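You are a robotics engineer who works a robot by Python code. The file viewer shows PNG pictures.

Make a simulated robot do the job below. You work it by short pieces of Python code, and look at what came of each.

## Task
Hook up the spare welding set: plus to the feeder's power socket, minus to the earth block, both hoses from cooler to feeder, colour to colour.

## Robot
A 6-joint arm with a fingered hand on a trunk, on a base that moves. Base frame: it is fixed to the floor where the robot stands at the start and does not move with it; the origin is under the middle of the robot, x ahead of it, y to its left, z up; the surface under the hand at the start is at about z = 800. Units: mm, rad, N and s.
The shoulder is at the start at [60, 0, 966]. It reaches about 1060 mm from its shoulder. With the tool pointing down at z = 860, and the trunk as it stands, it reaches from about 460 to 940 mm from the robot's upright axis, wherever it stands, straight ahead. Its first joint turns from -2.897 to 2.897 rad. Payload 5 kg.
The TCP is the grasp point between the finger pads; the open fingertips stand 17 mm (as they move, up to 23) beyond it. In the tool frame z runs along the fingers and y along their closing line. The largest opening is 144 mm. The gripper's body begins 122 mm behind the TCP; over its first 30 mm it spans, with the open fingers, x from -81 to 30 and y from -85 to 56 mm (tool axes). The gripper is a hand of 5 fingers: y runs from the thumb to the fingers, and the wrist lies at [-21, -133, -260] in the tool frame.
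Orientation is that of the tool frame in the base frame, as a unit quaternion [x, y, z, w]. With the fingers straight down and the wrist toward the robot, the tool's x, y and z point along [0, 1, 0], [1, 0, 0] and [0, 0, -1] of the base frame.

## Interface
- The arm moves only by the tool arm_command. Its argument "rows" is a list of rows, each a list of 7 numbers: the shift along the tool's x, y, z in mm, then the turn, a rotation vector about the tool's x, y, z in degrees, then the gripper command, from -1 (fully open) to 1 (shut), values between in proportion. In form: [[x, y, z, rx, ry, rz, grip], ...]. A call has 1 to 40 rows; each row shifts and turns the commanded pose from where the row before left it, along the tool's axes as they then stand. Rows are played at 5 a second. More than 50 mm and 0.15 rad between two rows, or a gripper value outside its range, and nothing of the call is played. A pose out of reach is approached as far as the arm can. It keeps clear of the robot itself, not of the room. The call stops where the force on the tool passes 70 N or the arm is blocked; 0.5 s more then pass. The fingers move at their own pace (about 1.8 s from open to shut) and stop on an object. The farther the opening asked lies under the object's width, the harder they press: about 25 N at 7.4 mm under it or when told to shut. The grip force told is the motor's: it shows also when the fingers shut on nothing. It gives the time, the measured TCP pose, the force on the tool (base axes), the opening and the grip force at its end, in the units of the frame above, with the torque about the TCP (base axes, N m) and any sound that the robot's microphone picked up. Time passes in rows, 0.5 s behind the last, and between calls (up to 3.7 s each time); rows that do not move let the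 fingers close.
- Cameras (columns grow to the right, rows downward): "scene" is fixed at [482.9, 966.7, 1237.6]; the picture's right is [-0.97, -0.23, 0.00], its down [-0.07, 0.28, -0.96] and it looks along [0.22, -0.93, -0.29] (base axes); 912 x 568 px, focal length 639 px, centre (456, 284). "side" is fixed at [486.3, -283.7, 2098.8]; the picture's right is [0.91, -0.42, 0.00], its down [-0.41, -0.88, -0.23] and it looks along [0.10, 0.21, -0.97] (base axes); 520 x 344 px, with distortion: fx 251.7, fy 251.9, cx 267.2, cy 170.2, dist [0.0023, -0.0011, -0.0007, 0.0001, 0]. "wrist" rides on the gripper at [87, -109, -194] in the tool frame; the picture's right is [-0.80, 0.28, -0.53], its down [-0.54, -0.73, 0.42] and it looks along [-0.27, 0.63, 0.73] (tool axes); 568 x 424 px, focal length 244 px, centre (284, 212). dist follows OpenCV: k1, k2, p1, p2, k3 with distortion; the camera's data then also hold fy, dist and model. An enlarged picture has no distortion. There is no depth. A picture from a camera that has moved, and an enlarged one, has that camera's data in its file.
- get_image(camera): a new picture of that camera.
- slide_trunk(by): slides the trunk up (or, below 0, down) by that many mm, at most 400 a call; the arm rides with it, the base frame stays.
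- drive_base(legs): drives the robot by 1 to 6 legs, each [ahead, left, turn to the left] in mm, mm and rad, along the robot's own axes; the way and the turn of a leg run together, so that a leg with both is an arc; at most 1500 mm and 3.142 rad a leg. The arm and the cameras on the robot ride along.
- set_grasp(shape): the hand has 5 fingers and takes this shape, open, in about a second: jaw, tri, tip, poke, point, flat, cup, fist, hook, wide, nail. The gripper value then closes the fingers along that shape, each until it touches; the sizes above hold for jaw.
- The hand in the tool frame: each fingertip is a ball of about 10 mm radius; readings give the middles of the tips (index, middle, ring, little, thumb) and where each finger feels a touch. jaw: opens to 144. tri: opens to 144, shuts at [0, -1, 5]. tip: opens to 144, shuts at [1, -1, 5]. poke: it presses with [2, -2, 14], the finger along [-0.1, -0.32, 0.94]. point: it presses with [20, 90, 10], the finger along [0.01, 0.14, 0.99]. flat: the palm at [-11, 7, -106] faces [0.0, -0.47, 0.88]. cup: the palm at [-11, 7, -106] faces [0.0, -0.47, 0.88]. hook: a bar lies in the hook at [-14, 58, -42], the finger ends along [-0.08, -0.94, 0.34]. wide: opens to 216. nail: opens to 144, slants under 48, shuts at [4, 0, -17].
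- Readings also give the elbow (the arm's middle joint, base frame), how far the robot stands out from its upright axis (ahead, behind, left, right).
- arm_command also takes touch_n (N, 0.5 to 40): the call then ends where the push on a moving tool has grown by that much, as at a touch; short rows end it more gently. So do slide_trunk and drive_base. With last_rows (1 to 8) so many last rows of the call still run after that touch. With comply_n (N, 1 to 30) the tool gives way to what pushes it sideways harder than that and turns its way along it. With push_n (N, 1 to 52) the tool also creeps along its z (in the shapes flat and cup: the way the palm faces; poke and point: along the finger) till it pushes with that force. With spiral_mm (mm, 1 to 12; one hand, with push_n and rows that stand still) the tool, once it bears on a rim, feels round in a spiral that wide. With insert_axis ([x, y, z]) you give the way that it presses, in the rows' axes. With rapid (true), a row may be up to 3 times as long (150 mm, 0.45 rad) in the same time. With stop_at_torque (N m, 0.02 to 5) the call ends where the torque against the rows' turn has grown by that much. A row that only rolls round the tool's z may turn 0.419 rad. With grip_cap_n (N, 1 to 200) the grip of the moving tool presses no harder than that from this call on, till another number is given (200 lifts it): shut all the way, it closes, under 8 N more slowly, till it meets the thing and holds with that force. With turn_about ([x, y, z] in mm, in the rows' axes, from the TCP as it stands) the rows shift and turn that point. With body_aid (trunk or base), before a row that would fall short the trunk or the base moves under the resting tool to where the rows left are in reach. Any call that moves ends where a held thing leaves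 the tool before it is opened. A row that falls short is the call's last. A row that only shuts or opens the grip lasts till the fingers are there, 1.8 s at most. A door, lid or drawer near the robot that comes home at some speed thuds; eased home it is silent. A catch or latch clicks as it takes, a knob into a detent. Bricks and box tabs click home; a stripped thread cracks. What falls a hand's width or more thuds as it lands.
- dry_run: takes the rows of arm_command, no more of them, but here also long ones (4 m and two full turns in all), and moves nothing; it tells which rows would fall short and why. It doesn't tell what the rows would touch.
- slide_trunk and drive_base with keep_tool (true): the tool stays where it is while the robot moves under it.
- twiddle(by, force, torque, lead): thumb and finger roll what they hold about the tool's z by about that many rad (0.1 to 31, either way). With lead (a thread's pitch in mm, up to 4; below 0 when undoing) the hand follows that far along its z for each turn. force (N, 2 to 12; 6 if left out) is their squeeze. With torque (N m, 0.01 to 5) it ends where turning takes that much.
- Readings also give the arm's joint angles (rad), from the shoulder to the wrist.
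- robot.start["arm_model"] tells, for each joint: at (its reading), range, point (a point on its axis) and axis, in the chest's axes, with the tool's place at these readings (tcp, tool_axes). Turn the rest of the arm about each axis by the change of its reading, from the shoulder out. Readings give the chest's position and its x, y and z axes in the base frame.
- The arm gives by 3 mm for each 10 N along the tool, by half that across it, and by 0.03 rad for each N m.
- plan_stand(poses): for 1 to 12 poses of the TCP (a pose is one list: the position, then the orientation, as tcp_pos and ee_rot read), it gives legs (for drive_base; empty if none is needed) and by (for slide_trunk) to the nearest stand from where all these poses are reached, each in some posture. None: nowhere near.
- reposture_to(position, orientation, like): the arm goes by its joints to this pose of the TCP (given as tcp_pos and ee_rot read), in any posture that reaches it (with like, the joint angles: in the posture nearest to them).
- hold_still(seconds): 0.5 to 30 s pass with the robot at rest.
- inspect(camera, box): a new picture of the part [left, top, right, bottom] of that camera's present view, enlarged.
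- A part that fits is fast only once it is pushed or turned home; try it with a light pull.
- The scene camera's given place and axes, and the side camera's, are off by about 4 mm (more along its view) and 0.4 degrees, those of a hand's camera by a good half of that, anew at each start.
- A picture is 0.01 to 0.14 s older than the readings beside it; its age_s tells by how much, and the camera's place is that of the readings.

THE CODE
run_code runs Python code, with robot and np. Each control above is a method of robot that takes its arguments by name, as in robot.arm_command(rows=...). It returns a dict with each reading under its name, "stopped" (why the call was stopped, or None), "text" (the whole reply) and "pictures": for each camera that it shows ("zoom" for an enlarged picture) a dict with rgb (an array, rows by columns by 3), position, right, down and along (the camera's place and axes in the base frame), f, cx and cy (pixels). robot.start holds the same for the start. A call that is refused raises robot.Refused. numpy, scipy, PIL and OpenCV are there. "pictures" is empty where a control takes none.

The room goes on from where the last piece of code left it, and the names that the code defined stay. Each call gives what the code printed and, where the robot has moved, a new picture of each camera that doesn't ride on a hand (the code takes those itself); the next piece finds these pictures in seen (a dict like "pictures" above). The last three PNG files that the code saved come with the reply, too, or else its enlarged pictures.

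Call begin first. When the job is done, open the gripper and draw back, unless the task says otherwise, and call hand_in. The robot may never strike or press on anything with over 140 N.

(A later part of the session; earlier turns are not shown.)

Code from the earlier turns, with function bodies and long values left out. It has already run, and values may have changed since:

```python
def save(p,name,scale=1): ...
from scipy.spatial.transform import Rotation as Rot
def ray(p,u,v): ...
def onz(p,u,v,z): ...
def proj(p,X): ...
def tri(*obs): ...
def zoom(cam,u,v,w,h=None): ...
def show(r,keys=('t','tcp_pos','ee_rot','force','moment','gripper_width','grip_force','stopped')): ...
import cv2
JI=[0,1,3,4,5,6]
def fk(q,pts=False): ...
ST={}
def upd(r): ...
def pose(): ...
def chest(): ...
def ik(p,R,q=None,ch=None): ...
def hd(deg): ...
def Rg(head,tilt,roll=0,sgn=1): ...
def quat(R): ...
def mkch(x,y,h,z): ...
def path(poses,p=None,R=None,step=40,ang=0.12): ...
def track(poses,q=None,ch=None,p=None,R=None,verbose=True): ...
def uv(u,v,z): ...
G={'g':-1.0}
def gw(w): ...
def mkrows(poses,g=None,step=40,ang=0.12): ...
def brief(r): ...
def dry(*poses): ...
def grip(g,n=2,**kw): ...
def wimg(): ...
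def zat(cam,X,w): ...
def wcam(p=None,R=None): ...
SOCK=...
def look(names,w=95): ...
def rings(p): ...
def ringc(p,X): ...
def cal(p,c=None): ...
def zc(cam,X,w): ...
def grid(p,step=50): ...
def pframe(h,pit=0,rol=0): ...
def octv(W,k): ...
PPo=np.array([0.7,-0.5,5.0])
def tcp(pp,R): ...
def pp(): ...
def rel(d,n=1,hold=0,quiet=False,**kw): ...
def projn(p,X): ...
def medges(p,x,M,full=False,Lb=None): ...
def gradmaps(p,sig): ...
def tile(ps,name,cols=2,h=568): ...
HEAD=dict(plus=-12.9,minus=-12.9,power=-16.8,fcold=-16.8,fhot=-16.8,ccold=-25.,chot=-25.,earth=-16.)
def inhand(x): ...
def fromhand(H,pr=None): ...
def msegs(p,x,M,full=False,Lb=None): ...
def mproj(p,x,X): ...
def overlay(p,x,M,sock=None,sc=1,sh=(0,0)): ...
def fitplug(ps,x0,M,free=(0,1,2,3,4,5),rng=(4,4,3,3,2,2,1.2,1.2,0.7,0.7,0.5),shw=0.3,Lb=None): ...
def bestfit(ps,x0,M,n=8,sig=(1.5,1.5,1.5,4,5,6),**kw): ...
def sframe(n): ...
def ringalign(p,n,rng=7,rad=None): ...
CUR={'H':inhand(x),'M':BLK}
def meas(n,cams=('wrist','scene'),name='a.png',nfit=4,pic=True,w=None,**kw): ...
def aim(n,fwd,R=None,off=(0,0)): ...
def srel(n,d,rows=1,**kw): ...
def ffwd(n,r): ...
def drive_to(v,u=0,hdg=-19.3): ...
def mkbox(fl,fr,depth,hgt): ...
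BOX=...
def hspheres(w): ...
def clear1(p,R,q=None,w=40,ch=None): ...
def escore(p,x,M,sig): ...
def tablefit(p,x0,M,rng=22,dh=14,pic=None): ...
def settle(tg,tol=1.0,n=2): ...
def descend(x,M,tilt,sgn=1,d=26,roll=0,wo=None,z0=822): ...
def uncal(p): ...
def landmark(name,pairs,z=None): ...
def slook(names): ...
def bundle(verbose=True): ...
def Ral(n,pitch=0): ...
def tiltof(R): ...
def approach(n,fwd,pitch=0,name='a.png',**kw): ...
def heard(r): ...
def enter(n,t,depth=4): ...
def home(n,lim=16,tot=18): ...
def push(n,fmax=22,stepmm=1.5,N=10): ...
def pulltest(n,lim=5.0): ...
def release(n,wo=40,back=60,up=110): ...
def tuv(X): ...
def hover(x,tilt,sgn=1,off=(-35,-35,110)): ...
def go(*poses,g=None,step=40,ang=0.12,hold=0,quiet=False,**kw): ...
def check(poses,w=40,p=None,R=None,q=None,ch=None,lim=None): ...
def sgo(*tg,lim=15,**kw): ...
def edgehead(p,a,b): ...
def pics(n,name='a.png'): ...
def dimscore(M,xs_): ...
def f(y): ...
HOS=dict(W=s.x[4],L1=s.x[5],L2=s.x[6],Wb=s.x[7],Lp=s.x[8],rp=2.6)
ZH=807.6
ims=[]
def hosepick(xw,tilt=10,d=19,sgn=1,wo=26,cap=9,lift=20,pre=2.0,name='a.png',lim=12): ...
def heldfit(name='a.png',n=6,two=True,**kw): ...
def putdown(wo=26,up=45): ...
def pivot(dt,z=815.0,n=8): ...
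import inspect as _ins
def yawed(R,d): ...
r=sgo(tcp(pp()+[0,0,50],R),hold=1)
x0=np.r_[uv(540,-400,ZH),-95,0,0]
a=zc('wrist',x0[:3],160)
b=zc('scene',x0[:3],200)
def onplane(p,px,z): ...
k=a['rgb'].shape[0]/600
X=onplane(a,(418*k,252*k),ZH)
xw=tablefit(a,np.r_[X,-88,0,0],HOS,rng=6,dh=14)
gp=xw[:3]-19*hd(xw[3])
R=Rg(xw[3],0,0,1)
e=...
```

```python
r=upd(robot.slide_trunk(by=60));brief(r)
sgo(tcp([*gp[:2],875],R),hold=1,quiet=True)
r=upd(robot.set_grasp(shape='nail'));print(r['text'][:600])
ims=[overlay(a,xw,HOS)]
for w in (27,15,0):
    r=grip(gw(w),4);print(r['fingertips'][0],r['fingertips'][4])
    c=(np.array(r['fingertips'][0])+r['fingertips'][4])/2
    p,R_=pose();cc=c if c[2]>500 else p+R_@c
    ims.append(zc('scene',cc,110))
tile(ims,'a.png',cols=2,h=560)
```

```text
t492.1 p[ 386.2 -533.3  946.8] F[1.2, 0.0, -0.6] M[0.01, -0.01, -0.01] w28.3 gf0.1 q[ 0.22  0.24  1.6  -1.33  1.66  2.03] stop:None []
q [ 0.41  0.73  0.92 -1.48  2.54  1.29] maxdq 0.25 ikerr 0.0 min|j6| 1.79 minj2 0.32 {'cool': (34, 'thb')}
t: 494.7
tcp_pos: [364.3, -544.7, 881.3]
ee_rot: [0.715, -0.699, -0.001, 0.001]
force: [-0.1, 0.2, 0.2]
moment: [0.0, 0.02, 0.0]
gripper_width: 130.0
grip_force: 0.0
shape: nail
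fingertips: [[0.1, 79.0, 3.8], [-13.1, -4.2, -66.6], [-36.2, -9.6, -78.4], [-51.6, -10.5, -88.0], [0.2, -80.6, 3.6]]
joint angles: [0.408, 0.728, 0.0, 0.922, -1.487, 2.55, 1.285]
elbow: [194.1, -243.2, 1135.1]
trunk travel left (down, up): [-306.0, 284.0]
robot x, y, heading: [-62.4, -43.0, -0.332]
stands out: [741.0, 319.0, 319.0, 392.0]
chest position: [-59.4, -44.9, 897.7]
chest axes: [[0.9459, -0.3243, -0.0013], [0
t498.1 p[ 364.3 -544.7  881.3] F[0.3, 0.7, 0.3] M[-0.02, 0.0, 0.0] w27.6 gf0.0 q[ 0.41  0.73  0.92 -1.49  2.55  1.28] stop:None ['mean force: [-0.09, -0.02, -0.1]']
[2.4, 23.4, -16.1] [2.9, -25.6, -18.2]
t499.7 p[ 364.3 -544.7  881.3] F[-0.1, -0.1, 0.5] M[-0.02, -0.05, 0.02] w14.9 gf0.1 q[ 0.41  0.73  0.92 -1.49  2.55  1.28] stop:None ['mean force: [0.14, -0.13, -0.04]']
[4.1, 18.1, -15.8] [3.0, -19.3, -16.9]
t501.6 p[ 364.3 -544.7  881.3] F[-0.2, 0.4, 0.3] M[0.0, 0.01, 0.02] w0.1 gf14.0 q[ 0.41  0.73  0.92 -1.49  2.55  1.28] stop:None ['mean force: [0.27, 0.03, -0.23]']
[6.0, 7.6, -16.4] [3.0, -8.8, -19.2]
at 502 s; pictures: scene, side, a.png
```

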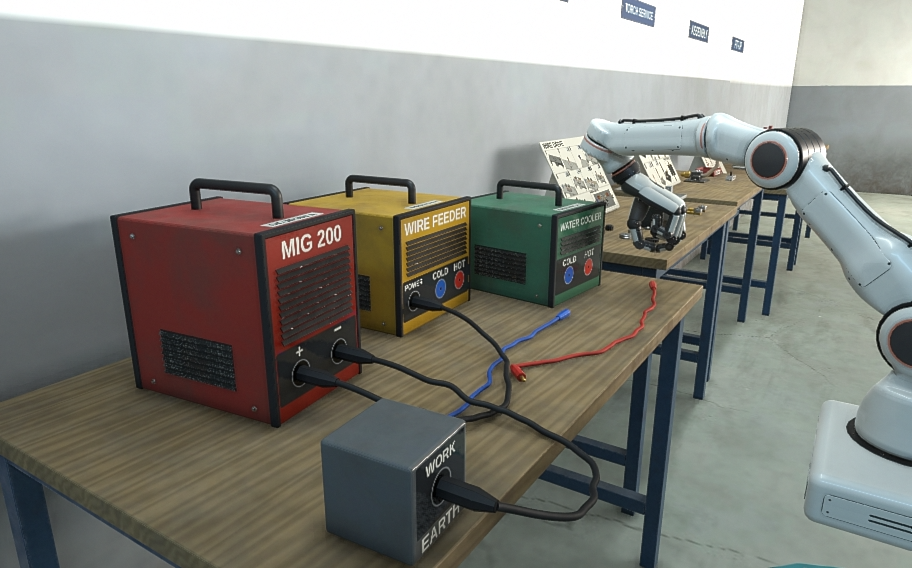

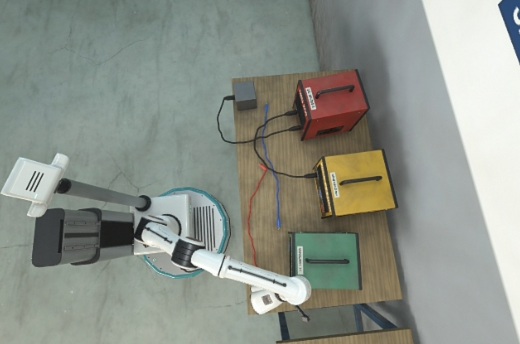

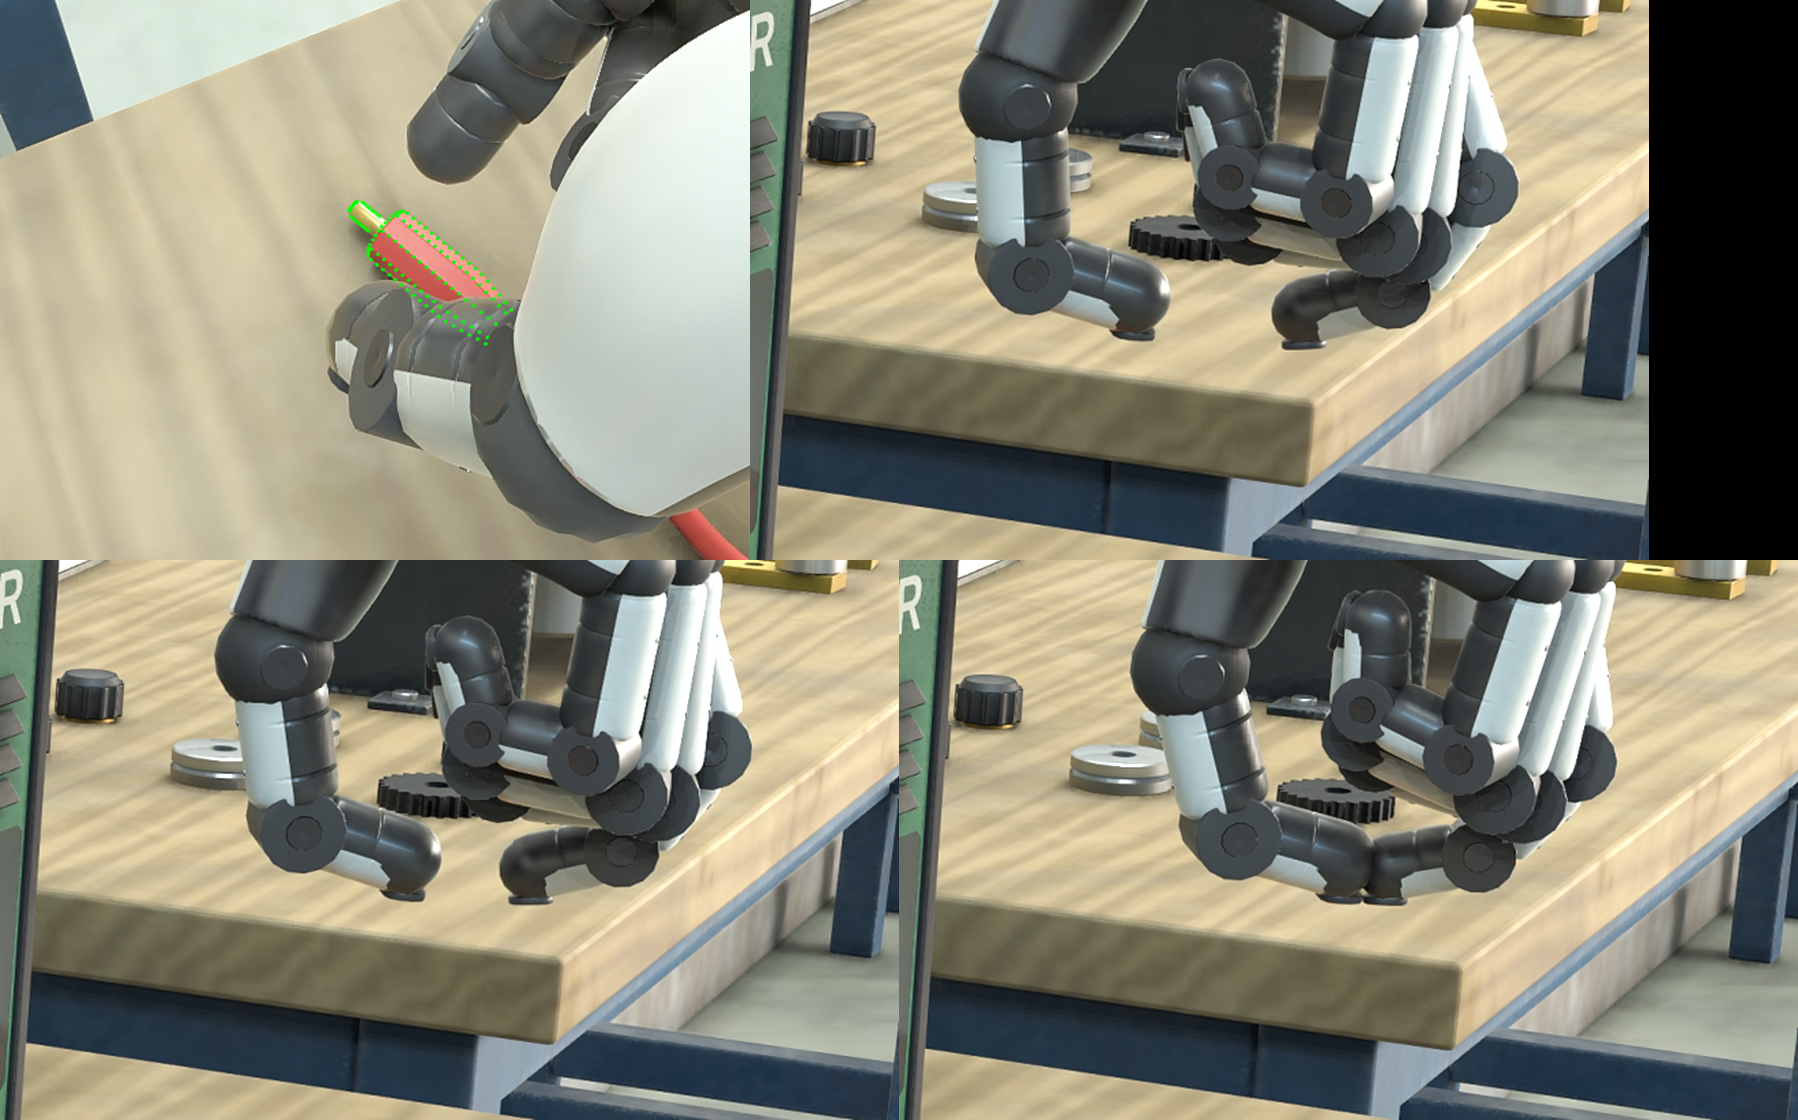

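```python
PPtip=PPo.copy();PPnail=np.array([3.5,-0.8,-16.5]);PPo[:]=PPnail
def touchl(r): return [l for l in r['text'].split('\n') if l.startswith('touch')]
grip(gw(27),3)
gp=xw[:3]-19*hd(xw[3]);R=Rg(xw[3],0,0,1)
# thumb is ~1.5 mm shorter: lean so that both nails stand
Rn=R@Rot.from_rotvec([np.radians(-2.0),0,0]).as_matrix()
print([ (Rn@np.array(t))[2] for t in ([2.4,23.4,-16.1],[2.9,-25.6,-18.2])])
sgo(tcp([*gp[:2],828],Rn),lim=5,touch_n=4,step=10,hold=2,quiet=True)
a0=zc('wrist',xw[:3]-12*hd(xw[3]),95);x1=tablefit(a0,xw,HOS,rng=4.5,dh=2)
e=(x1[:3]-19*hd(x1[3]))-pp();print(e)
tile([overlay(a0,x1,HOS),zc('scene',pp(),110)],'a.png',h=560)
```

```text
t503.2 p[ 364.3 -544.7  881.3] F[0.6, 0.3, 0.6] M[0.02, 0.02, 0.02] w26.9 gf0.1 q[ 0.41  0.73  0.92 -1.49  2.55  1.28] stop:None ['mean force: [-0.07, 0.07, 0.23]']
[np.float64(16.906840537845966), np.float64(17.295485936163516)]
q [ 0.4   0.76  1.04 -1.32  2.32  1.53] maxdq 0.09 ikerr 0.0 min|j6| 2.32 minj2 0.74 {'cool': (-1, 'wrist'), 'table': (50, 'dip')}
Traceback (most recent call last):
  File "code90", line 8, in <module>
    sgo(tcp([*gp[:2],828],Rn),lim=5,touch_n=4,step=10,hold=2,quiet=True)
    ~~~^^^^^^^^^^^^^^^^^^^^^^^^^^^^^^^^^^^^^^^^^^^^^^^^^^^^^^^^^^^^^^^^^
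  File "code48", line 10, in sgo
    check(tg,max(ST['gripper_width'],22),lim=lim);return go(*tg,**kw)
    ~~~~~^^^^^^^^^^^^^^^^^^^^^^^^^^^^^^^^^^^^^^^^
  File "code48", line 7, in check
    if lim is not None and (me>1 or min(v[0] for v in best.values())<lim): raise RuntimeError('not clear')
                                                                           ^^^^^^^^^^^^^^^^^^^^^^^^^^^^^^^
RuntimeError: not clear
at 503 s; pictures: scene, side
```

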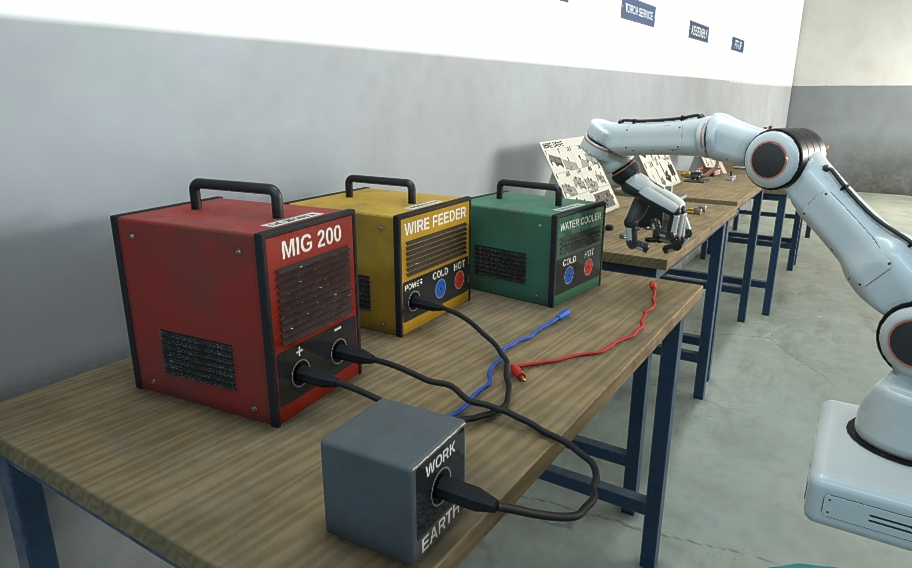

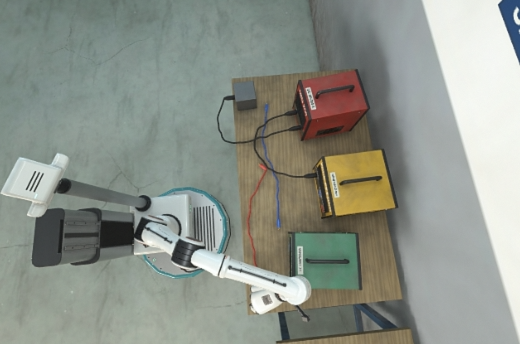

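```python
def Rnail(head,tilt=0,sgn=1): return Rg(head,tilt,0,sgn)@Rot.from_rotvec([np.radians(-2.3),0,0]).as_matrix()
R0=pose()[1];Pup=np.r_[gp[:2],950]
Rn=Rnail(xw[3],0,-1)
seq=[tcp(Pup,R0),tcp(Pup,yawed(R0,60)),tcp(Pup,yawed(R0,120)),tcp(Pup,Rn),tcp([*gp[:2],860],Rn)]
check(seq+[tcp([*gp[:2],812],Rn)],27)
sgo(*seq,hold=1,quiet=True)
sgo(tcp([*gp[:2],828],Rn),lim=5,touch_n=4,step=10,hold=2,quiet=True)
a0=zc('wrist',xw[:3]-18*hd(xw[3]),110)
tile([overlay(a0,xw,HOS),zc('scene',pp(),110)],'a.png',h=560)
```

```text
q [ 0.26  0.36  2.12 -1.25  0.97 -3.  ] maxdq 3.02 ikerr 314.0 min|j6| 0.97 minj2 0.17 {'cool': (43, 'thb'), 'table': (34, 'dip')}
q [ 0.24  0.29  2.13 -1.26  1.02 -3.  ] maxdq 3.02 ikerr 314.0 min|j6| 1.02 minj2 0.17 {'cool': (43, 'thb')}
Traceback (most recent call last):
  File "code91", line 6, in <module>
    sgo(*seq,hold=1,quiet=True)
    ~~~^^^^^^^^^^^^^^^^^^^^^^^^
  File "code48", line 10, in sgo
    check(tg,max(ST['gripper_width'],22),lim=lim);return go(*tg,**kw)
    ~~~~~^^^^^^^^^^^^^^^^^^^^^^^^^^^^^^^^^^^^^^^^
  File "code48", line 7, in check
    if lim is not None and (me>1 or min(v[0] for v in best.values())<lim): raise RuntimeError('not clear')
                                                                           ^^^^^^^^^^^^^^^^^^^^^^^^^^^^^^^
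RuntimeError: not clear
at 503 s; pictures: none, as the robot has not moved
```

```python
for z in (900,950):
  for s in (1,-1):
    q=np.array(ST['joint angles'],float);print('z',z,'dir',s)
    for d in range(0,181,20):
        q,e=ik(*tcp([*gp[:2],z],yawed(R0,s*d)),q,None);print('  ',d,q[JI],round(e,1))
```

```text
z 900 dir 1
   0 [ 0.8   0.31  1.54  0.31  1.27 -1.75] 0.0
   20 [ 0.81  0.45  1.35  0.19  1.6  -2.13] 0.0
   40 [ 0.8   0.6   1.12 -0.01  1.95 -2.5 ] 0.0
   60 [ 0.76  0.76  0.86 -0.32  2.36 -2.95] 0.0
   80 [ 0.67  0.67  1.01 -0.36  2.21 -3.  ] 69.0
   100 [ 0.55  0.57  1.18 -0.43  2.03 -3.  ] 140.8
   120 [ 0.42  0.47  1.38 -0.56  1.82 -3.  ] 203.5
   140 [ 0.29  0.38  1.62 -0.74  1.59 -3.  ] 252.7
   160 [ 0.21  0.31  1.88 -0.97  1.34 -3.  ] 284.7
   180 [ 0.22  0.25  2.12 -1.28  1.08 -3.  ] 297.9
z 900 dir -1
   0 [ 0.8   0.31  1.54  0.31  1.27 -1.75] 0.0
   20 [ 0.76  0.2   1.69  0.33  0.97 -1.31] 0.0
   40 [ 0.69  0.12  1.79  0.13  0.73 -0.71] 0.0
   60 [ 0.59  0.09  1.83 -0.31  0.68  0.04] 0.0
   80 [ 0.49  0.12  1.79 -0.73  0.85  0.65] 0.0
   100 [ 0.42  0.2   1.7  -0.97  1.14  0.99] 0.0
   120 [ 0.37  0.31  1.55 -1.1   1.46  1.18] 0.0
   140 [ 0.36  0.45  1.35 -1.2   1.8   1.29] 0.0
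   160 [ 0.38  0.6   1.13 -1.32  2.16  1.32] 0.0
   180 [ 0.42  0.76  0.87 -1.53  2.61  1.24] 0.0
z 950 dir 1
   0 [ 0.8   0.29  1.45  0.24  1.39 -1.71] 0.0
   20 [ 0.81  0.44  1.25  0.12  1.72 -2.11] 0.0
   40 [ 0.8   0.6   1.   -0.09  2.1  -2.51] 0.0
   60 [ 0.76  0.76  0.74 -0.43  2.53 -3.  ] 5.1
   80 [ 0.67  0.63  0.96 -0.39  2.29 -3.  ] 80.0
   100 [ 0.55  0.53  1.14 -0.45  2.1  -3.  ] 152.6
   120 [ 0.42  0.42  1.35 -0.57  1.88 -3.  ] 216.8
   140 [ 0.28  0.32  1.59 -0.75  1.65 -3.  ] 268.2
   160 [ 0.2   0.25  1.86 -0.98  1.4  -3.  ] 302.8
   180 [ 0.21  0.19  2.11 -1.29  1.13 -3.  ] 318.6
z 950 dir -1
   0 [ 0.8   0.29  1.45  0.24  1.39 -1.71] 0.0
   20 [ 0.76  0.17  1.6   0.24  1.09 -1.26] 0.0
   40 [ 0.69  0.09  1.7   0.05  0.87 -0.69] 0.0
   60 [ 0.59  0.06  1.73 -0.33  0.82 -0.02] 0.0
   80 [ 0.49  0.09  1.7  -0.72  0.98  0.53] 0.0
   100 [ 0.42  0.17  1.6  -0.96  1.25  0.87] 0.0
   120 [ 0.37  0.29  1.45 -1.12  1.58  1.06] 0.0
   140 [ 0.36  0.44  1.25 -1.26  1.93  1.16] 0.0
   160 [ 0.38  0.6   1.   -1.44  2.34  1.15] 0.0
   180 [ 0.42  0.74  0.77 -1.78  2.86  0.96] 6.1
at 503 s; pictures: none, as the robot has not moved
```

```python
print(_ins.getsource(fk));print(robot.start['arm_model'])
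import types
used=set()
def co(c):
    used.update(c.co_names)
    for k in c.co_consts:
        if isinstance(k,types.CodeType): co(k)
for k,v in list(globals().items()):
    if isinstance(v,types.FunctionType): co(v.__code__)
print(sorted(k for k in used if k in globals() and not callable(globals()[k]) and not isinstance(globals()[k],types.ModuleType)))
```

```text
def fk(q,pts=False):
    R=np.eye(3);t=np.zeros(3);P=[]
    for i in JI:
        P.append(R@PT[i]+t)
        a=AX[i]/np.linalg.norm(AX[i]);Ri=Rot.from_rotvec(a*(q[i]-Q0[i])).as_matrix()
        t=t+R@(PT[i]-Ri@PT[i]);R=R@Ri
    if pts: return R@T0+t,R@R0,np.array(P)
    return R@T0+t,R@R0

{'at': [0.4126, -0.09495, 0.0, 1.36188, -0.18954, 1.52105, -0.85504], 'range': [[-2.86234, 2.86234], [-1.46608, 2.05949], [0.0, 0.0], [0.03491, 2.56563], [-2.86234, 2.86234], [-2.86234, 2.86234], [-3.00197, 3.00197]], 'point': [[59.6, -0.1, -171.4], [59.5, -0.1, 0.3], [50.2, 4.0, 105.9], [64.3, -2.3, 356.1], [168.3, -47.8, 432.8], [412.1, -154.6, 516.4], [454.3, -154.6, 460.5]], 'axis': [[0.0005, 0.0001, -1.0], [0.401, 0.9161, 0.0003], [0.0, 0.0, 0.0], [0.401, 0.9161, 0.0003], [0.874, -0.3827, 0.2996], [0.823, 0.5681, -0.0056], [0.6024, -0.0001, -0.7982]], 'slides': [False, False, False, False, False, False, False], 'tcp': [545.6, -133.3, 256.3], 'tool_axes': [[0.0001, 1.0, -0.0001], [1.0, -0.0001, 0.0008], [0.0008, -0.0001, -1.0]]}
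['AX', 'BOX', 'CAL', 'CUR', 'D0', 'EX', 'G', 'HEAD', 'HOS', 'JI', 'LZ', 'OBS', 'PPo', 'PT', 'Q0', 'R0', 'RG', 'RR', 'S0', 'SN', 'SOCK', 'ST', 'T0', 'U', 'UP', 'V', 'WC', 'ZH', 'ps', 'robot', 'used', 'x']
at 503 s; pictures: none, as the robot has not moved
```

```python
R0=Rot.from_matrix(np.array(robot.start['arm_model']['tool_axes']).T).as_matrix()
q,e=ik(*pose());print(q[JI],np.array(ST['joint angles'])[JI],e)
assert np.abs(q-np.array(ST['joint angles'])).max()<0.05
Rc=pose()[1];Pup=np.r_[gp[:2],950]
Rn=Rnail(xw[3],0,-1)
seq=[tcp(Pup-[0,0,10],Rc),tcp(Pup,yawed(Rc,60)),tcp(Pup,yawed(Rc,120)),tcp(Pup,Rn),tcp([*gp[:2],860],Rn)]
check(seq+[tcp([*gp[:2],812],Rn)],27)
sgo(*seq,hold=1,quiet=True)
sgo(tcp([*gp[:2],828],Rn),lim=5,touch_n=4,step=10,hold=2,quiet=True)
a0=zc('wrist',xw[:3]-18*hd(xw[3]),110)
tile([overlay(a0,xw,HOS),zc('scene',pp(),110)],'a.png',h=560)
```

```text
[ 0.41  0.73  0.92 -1.49  2.55  1.28] [ 0.41  0.73  0.92 -1.49  2.55  1.28] 3.461467624642879e-13
q [ 0.82  0.41  1.65  0.49  1.12 -1.91] maxdq 0.29 ikerr 0.0 min|j6| 0.81 minj2 0.07 {'cool': (40, 'thb'), 'table': (34, 'dip')}
q [ 0.82  0.36  1.59  0.42  1.21 -1.86] maxdq 0.29 ikerr 0.0 min|j6| 0.81 minj2 0.07 {'cool': (40, 'thb')}
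q [ 0.82  0.39  1.63  0.47  1.15 -1.89] maxdq 0.03 ikerr 0.0 min|j6| 1.15 minj2 0.38 {'cool': (57, 'mcp'), 'table': (50, 'dip')}
at 512 s; pictures: scene, side, a.png
```

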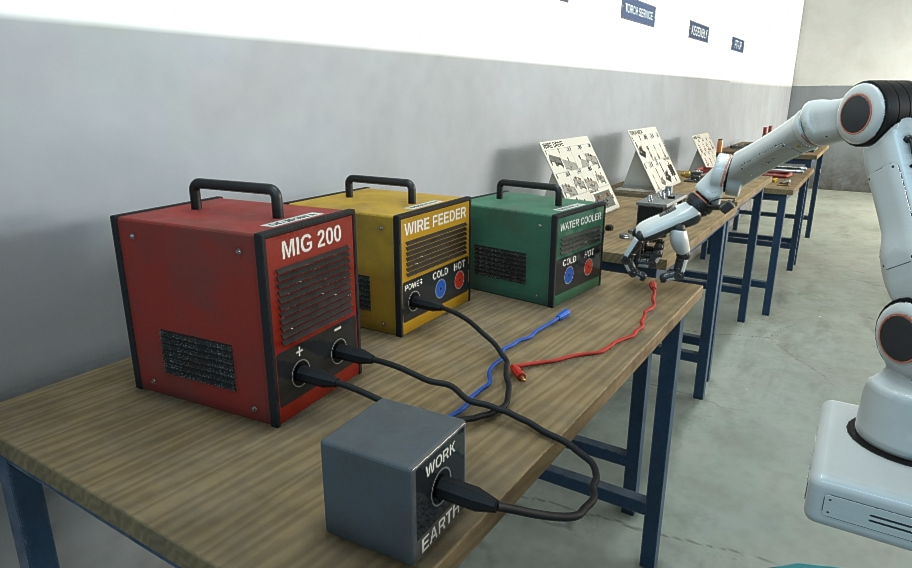

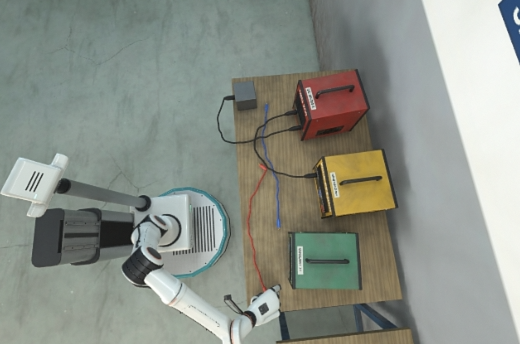

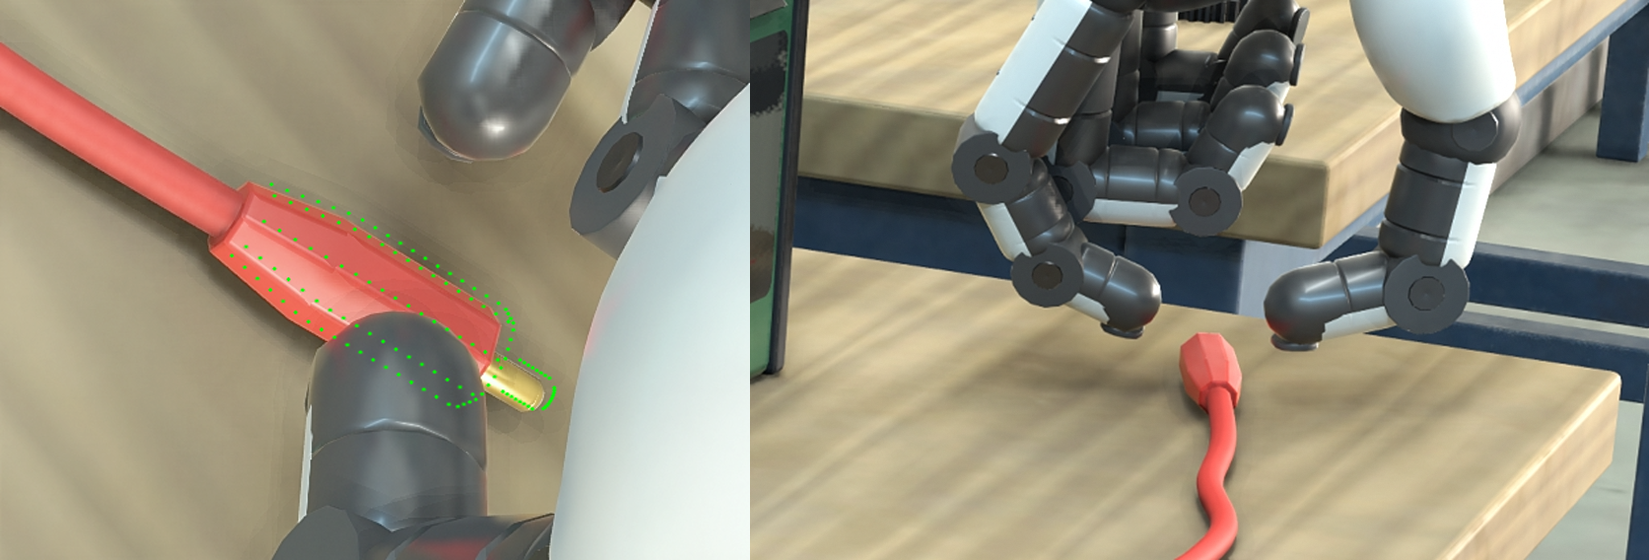

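```python
x1=tablefit(a0,xw,HOS,rng=4.5,dh=2)
e=(x1[:3]-18*hd(x1[3]))-pp();print(e)
rel([e[0],e[1],-8],n=3,quiet=True)
def still(n,**kw):
    r=upd(robot.arm_command(rows=[[0,0,0,0,0,0,G['g']]]*n,**kw));brief(r);print('  ',pp(),r['fingertips'][0],r['fingertips'][4],touchl(r));return r
r=still(8,push_n=3)
b1=zc('scene',pp(),110)
G['g']=1.0;r=still(8,push_n=3,grip_cap_n=5)
b2=zc('scene',pp(),110);a2=zc('wrist',pp(),95)
r=rel([0,0,16],n=2,hold=3);print(r['fingertips'][0],r['fingertips'][4],touchl(r))
b3=zc('scene',pp(),110);a3=zc('wrist',pp(),95)
def crop(p,f=0.5):
    im=p['rgb'];h,w=im.shape[:2];return np.ascontiguousarray(im[int(h*(.5-f*.75)):int(h*(.5+f*.75)),int(w*(.5-f/2)):int(w*(.5+f/2))])
tile([crop(b1),crop(b2),crop(b3),a2,a3],'a.png',cols=3,h=480)
```

```text
table fit [ 363.63 -563.31  807.6   -88.84    0.     -1.62] score 84
[ -0.72  -1.36 -21.55]
t514.8 p[ 365.7 -550.   794.7] F[0.0, 0.7, 0.4] M[0.01, 0.02, -0.01] w27.2 gf0.0 q[ 0.82  0.41  1.65  0.5   1.12 -1.92] stop:None ['mean force: [0.05, 0.03, 0.06]', 'touch: [-, -, -, -, [3.3, -26.4, -6.0]]']
   [ 364.14 -546.55  811.16] [4.4, 23.5, -15.0] [2.9, -25.1, -17.4] ['touch: [-, -, -, -, [3.3, -26.4, -6.0]]']
t518.0 p[ 365.8 -549.1  794.1] F[-0.2, -0.5, 2.7] M[0.05, 0.0, -0.02] w8.8 gf4.9 q[ 0.82  0.41  1.65  0.5   1.12 -1.92] stop:None ['mean force: [-0.56, -0.3, 3.04]', 'touch: [[5.5, 4.8, -12.7], -, -, -, [2.8, -9.9, -16.6]]']
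   [ 364.2  -545.65  810.55] [5.1, 13.3, -15.9] [3.1, -19.0, -17.7] ['touch: [[5.5, 4.8, -12.7], -, -, -, [2.8, -9.9, -16.6]]']
t519.1 p[ 366.8 -550.4  808.9] F[0.4, 0.5, -0.4] M[0.01, 0.0, 0.0] w8.7 gf5.3 q[ 0.82  0.39  1.63  0.48  1.14 -1.9 ] stop:None ['mean force: [0.06, 0.1, 0.1]', 'touch: [[4.3, 4.8, -16.3], -, -, -, [3.6, -9.3, -16.0]]']
[3.4, 13.8, -15.7] [3.1, -19.0, -17.7] ['touch: [[4.3, 4.8, -16.3], -, -, -, [3.6, -9.3, -16.0]]']
at 519 s; pictures: scene, side, a.png
```

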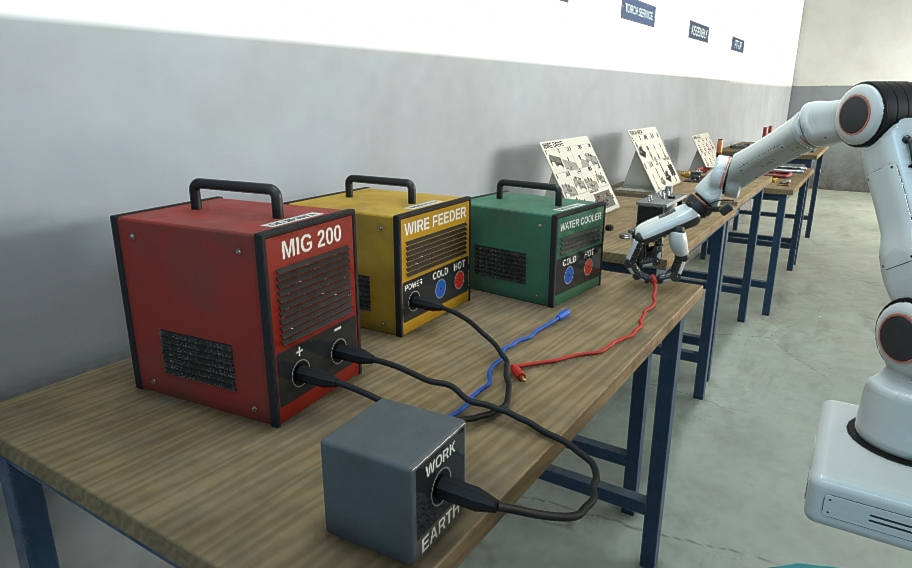

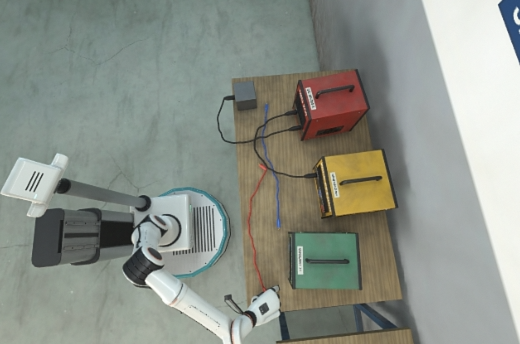

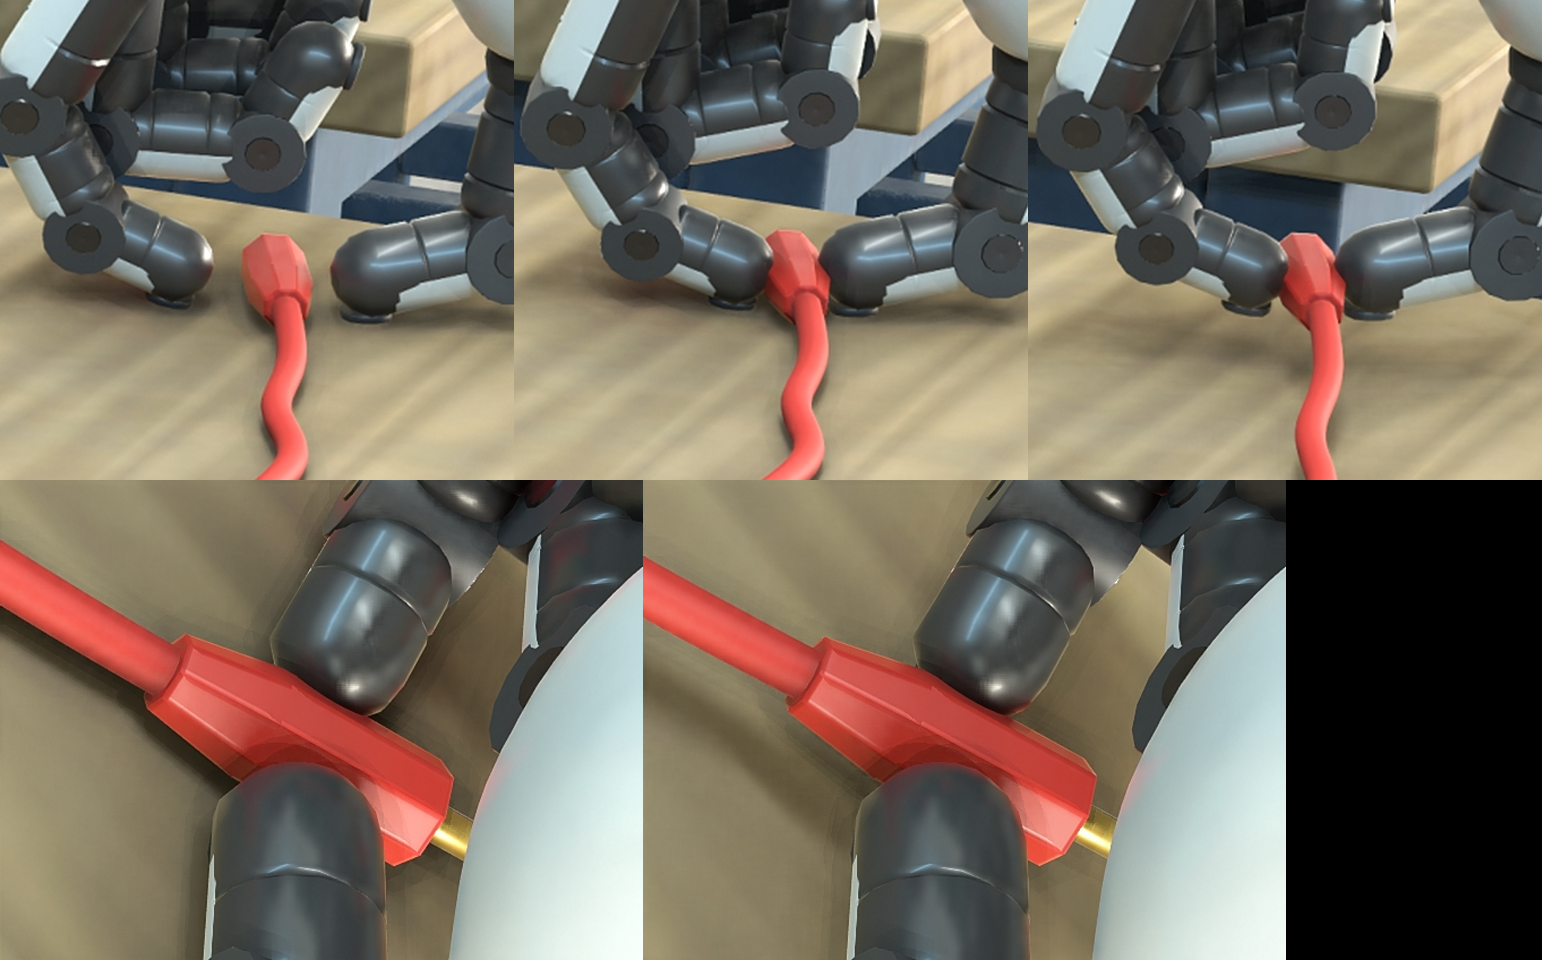

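```python
CUR['H']=inhand(np.r_[pp()+18*hd(-88.8)-[0,0,3],-88.8,2,30])
x=heldfit(name=None)
r=still(5,grip_cap_n=10)
r=still(5,grip_cap_n=14)
x=heldfit()
```

```text
held [ 365.81 -561.05  821.01  -85.25    4.22   47.06] score 117 face-pinch [13.74 -0.55 -5.37] tilt 0.0 [-1.28 -1.41]
t520.2 p[ 366.8 -550.5  808.7] F[0.7, -0.3, -0.7] M[0.0, 0.04, 0.01] w6.9 gf9.9 q[ 0.82  0.39  1.63  0.48  1.14 -1.9 ] stop:None ['mean force: [0.12, -0.19, 0.0]', 'touch: [[4.1, 4.9, -15.4], -, -, -, [4.5, -9.6, -15.9]]']
   [ 365.19 -547.05  825.15] [4.1, 12.5, -14.9] [3.5, -18.6, -17.8] ['touch: [[4.1, 4.9, -15.4], -, -, -, [4.5, -9.6, -15.9]]']
t521.3 p[ 366.8 -550.5  808.7] F[0.1, 0.4, -0.8] M[0.04, 0.01, -0.02] w6.7 gf13.9 q[ 0.82  0.39  1.63  0.48  1.14 -1.9 ] stop:None ['mean force: [-0.06, -0.14, -0.41]', 'touch: [[3.8, 4.9, -15.0], -, -, -, [5.0, -9.7, -15.7]]']
   [ 365.19 -547.05  825.15] [5.5, 12.0, -14.6] [4.4, -18.2, -17.7] ['touch: [[3.8, 4.9, -15.0], -, -, -, [5.0, -9.7, -15.7]]']
held [ 365.38 -560.6   820.89  -86.44    4.37   47.43] score 119 face-pinch [13.17 -0.65 -5.28] tilt 0.0 [-1.26 -1.43]
at 521 s; pictures: scene, side, a.png
```

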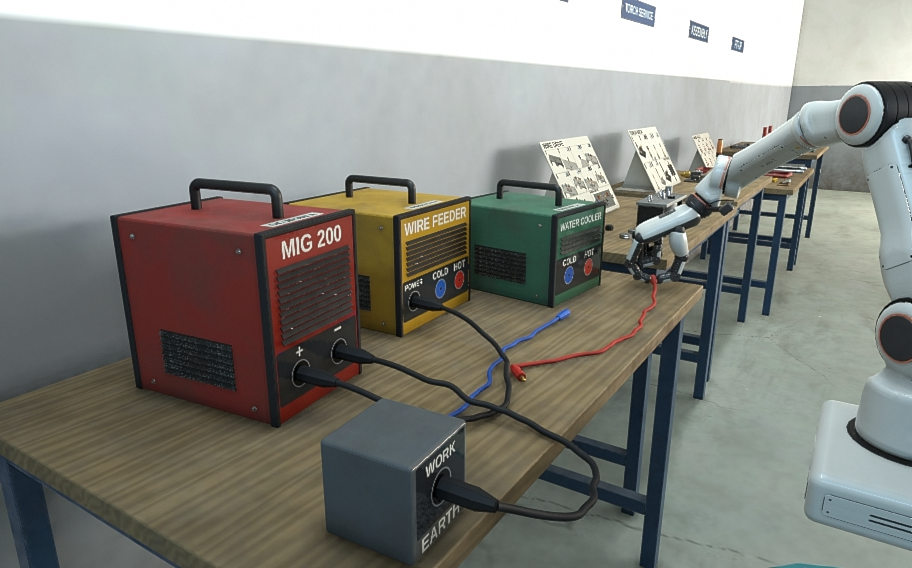

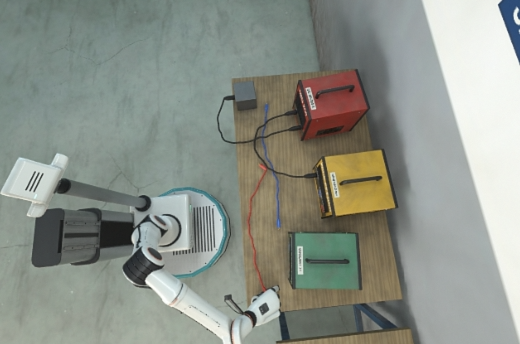

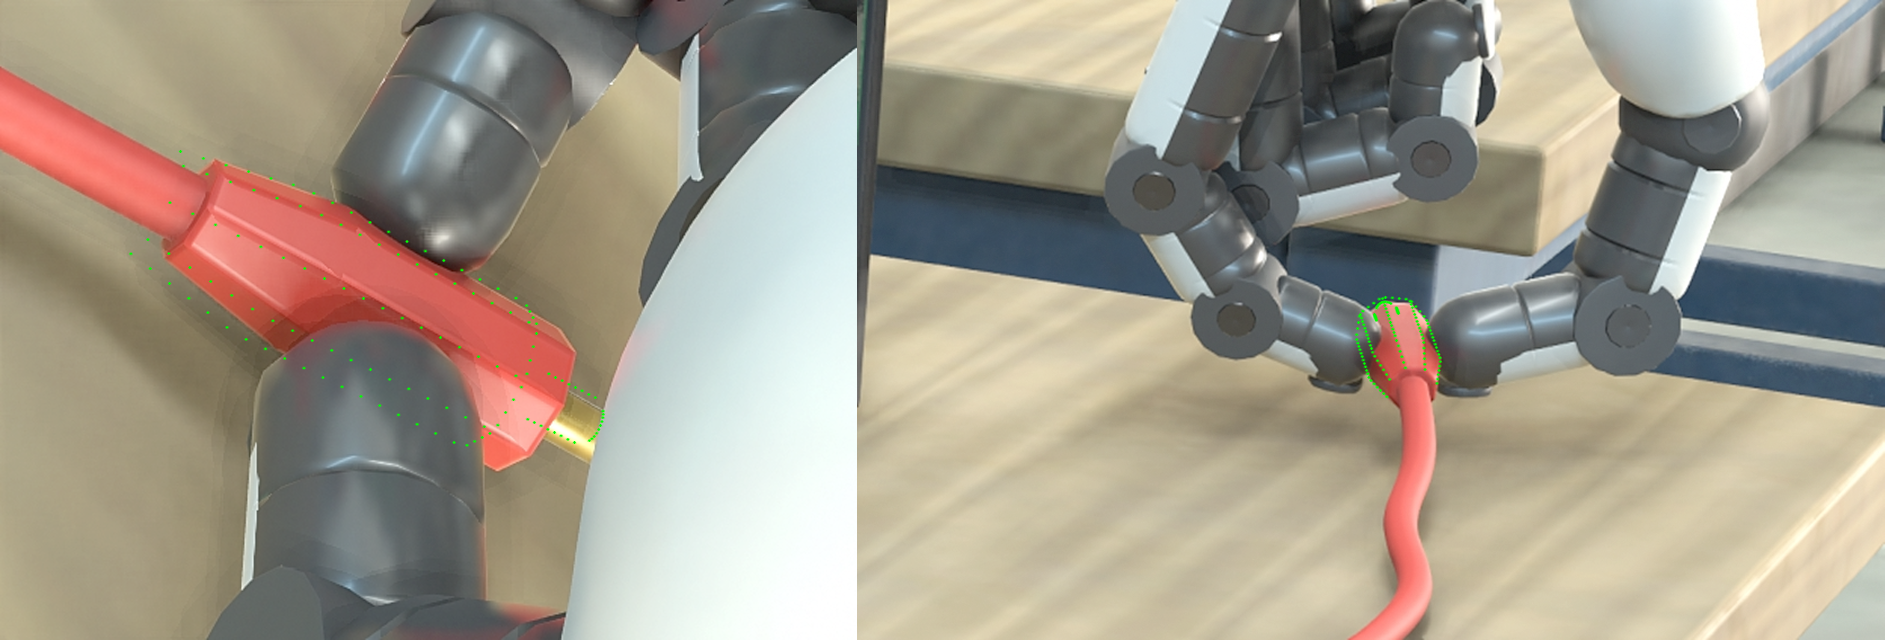

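```python
qs=np.array([0.3,0.4,0,1.5,-1.2,1.6,1.5])
for (u,v,h) in [(524,-394,-88),(524,-394,-75),(500,-394,-88),(510,-380,-70),(530,-380,-60),(540,-350,-50),(520,-430,-85)]:
  for t in (12,20):
    P=tcp(uv(u,v,812),Rnail(h,t,1));q,e=ik(*P,qs)
    print(u,v,h,t,q[JI],round(e,1),{k:(round(x[0]),x[1]) for k,x in clear1(*P,q,27,None).items() if x[0]<60})
for n in ('chot','ccold','fhot','fcold'):
  for t in (8,12,16,20):
    P=tcp(SOCK[n]-18*hd(HEAD[n]),Rnail(HEAD[n],t,1));q,e=ik(*P,qs)
    print(n,t,q[JI],round(e,1),{k:(round(x[0]),x[1]) for k,x in clear1(*P,q,15,None).items() if x[0]<60})
```

```text
524 -394 -88 12 [ 0.34  0.67  1.27 -1.24  2.03  1.92] 0.0 {'cool': (-10, 'wrist'), 'table': (29, 'dip')}
524 -394 -88 20 [ 0.3   0.62  1.38 -1.26  1.91  2.13] 0.0 {'cool': (-15, 'wrist'), 'table': (22, 'dip')}
524 -394 -75 12 [ 0.32  0.57  1.43 -1.21  1.8   1.91] 0.0 {'cool': (-8, 'cam'), 'table': (29, 'dip')}
524 -394 -75 20 [ 0.29  0.51  1.55 -1.24  1.68  2.13] 0.0 {'cool': (-13, 'cam'), 'table': (22, 'dip')}
500 -394 -88 12 [ 0.35  0.6   1.38 -1.21  1.97  1.97] 0.0 {'cool': (1, 'wrist'), 'table': (29, 'dip')}
500 -394 -88 20 [ 0.31  0.56  1.48 -1.24  1.86  2.17] 0.0 {'cool': (3, 'wrist'), 'table': (22, 'dip')}
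510 -380 -70 12 [ 0.3   0.48  1.57 -1.19  1.7   1.94] 0.0 {'cool': (-15, 'cam'), 'table': (29, 'dip')}
510 -380 -70 20 [ 0.27  0.43  1.68 -1.23  1.58  2.15] 0.0 {'cool': (3, 'cam'), 'table': (22, 'dip')}
530 -380 -60 12 [ 0.29  0.46  1.6  -1.19  1.57  1.89] 0.0 {'cool': (-18, 'cam'), 'table': (29, 'dip')}
530 -380 -60 20 [ 0.27  0.4   1.72 -1.23  1.44  2.11] 0.0 {'cool': (-3, 'cam'), 'table': (22, 'dip')}
540 -350 -50 12 [ 0.24  0.39  1.7  -1.18  1.44  1.88] 0.0 {'cool': (-17, 'cam'), 'table': (29, 'dip')}
540 -350 -50 20 [ 0.22  0.33  1.82 -1.24  1.31  2.1 ] 0.0 {'cool': (6, 'cam'), 'table': (22, 'dip')}
520 -430 -85 12 [ 0.39  0.67  1.27 -1.24  1.95  1.88] 0.0 {'cool': (-7, 'wrist'), 'table': (29, 'dip')}
520 -430 -85 20 [ 0.35  0.62  1.39 -1.26  1.83  2.1 ] 0.0 {'cool': (-9, 'wrist'), 'table': (22, 'dip')}
chot 8 [ 0.14  0.41  1.54 -1.15  1.38  1.51] 0.0 {'cool': (-1, 'thb')}
chot 12 [ 0.14  0.37  1.61 -1.15  1.29  1.62] 0.0 {'cool': (2, 'idx')}
chot 16 [ 0.14  0.33  1.68 -1.16  1.2   1.73] 0.0 {'cool': (0, 'idx')}
chot 20 [ 0.14  0.3   1.74 -1.18  1.12  1.85] 0.0 {'cool': (-1, 'idx')}
ccold 8 [-0.02  0.42  1.52 -1.18  1.51  1.57] 0.0 {'cool': (-1, 'thb')}
ccold 12 [-0.02  0.38  1.59 -1.18  1.42  1.68] 0.0 {'cool': (1, 'idx')}
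ccold 16 [-0.03  0.35  1.66 -1.19  1.34  1.79] 0.0 {'cool': (0, 'idx')}
ccold 20 [-0.03  0.31  1.72 -1.21  1.27  1.91] 0.0 {'cool': (-1, 'idx')}
fhot 8 [-0.21  1.21  0.21 -1.41  2.07  1.01] 9.5 {'feed': (-9, 'cam'), 'cool': (39, 'mcp')}
fhot 12 [-0.22  1.11  0.39 -1.34  1.93  1.18] 0.0 {'feed': (-5, 'cam'), 'cool': (38, 'mcp')}
fhot 16 [-0.22  0.97  0.66 -1.27  1.73  1.41] 0.0 {'feed': (-2, 'cam'), 'cool': (38, 'mcp')}
fhot 20 [-0.23  0.89  0.82 -1.24  1.6   1.57] 0.0 {'feed': (0, 'cam'), 'cool': (37, 'mcp')}
fcold 8 [-0.31  1.21  0.21 -1.44  2.12  1.06] 21.7 {'feed': (-9, 'cam')}
fcold 12 [-0.32  1.22  0.21 -1.43  2.08  1.13] 10.1 {'feed': (-5, 'cam')}
fcold 16 [-0.32  1.14  0.35 -1.38  1.97  1.28] 0.0 {'feed': (-2, 'cam')}
fcold 20 [-0.33  0.99  0.64 -1.3   1.76  1.52] 0.0 {'feed': (0, 'cam')}
at 521 s; pictures: none, as the robot has not moved
```

```python
print({k:[(np.round(tuv(b[0])),np.round(b[2])) for b in v] for k,v in BOX.items()})
print(ST['last']['fingertips'])
p,R=pose()
b=zc('scene',p+R@np.array([0,-40,-110.]),520);s=zc('side',p+R@np.array([0,-40,-110.]),420)
def drawsph(pic,w,k=1):
    im=pic['rgb'].copy();p,R=pose()
    for n,c,r in hspheres(w):
        X=p+R@np.array(c,float);q=projn(pic,X[None])[0];rr=r*pic['f']/((X-pic['position'])@pic['along'])
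        cv2.circle(im,(int(q[0]),int(q[1])),int(rr),(0,255,0),1)
    return im
tile([drawsph(b,15),drawsph(s,15)],'a.png',h=620)
```

```text
{'mig': [(array([921., 458., 933.]), array([149., 106., 133.])), (array([ 921.,  458., 1091.]), array([96., 10., 27.]))], 'feed': [(array([981.,  53., 913.]), array([149., 131., 113.])), (array([ 981.,   53., 1051.]), array([96., 10., 27.]))], 'cool': [(array([ 779., -251.,  896.]), array([134., 114.,  96.])), (array([ 779., -251., 1018.]), array([86., 10., 27.]))], 'earth': [(array([501., 612., 854.]), array([57., 55., 54.]))]}
[[5.5, 12.0, -14.6], [-12.6, -3.0, -83.5], [-36.2, -6.5, -93.1], [-53.3, -8.2, -100.0], [4.4, -18.2, -17.7]]
tile scaled 0.9875259875259875
at 521 s; pictures: a.png
```

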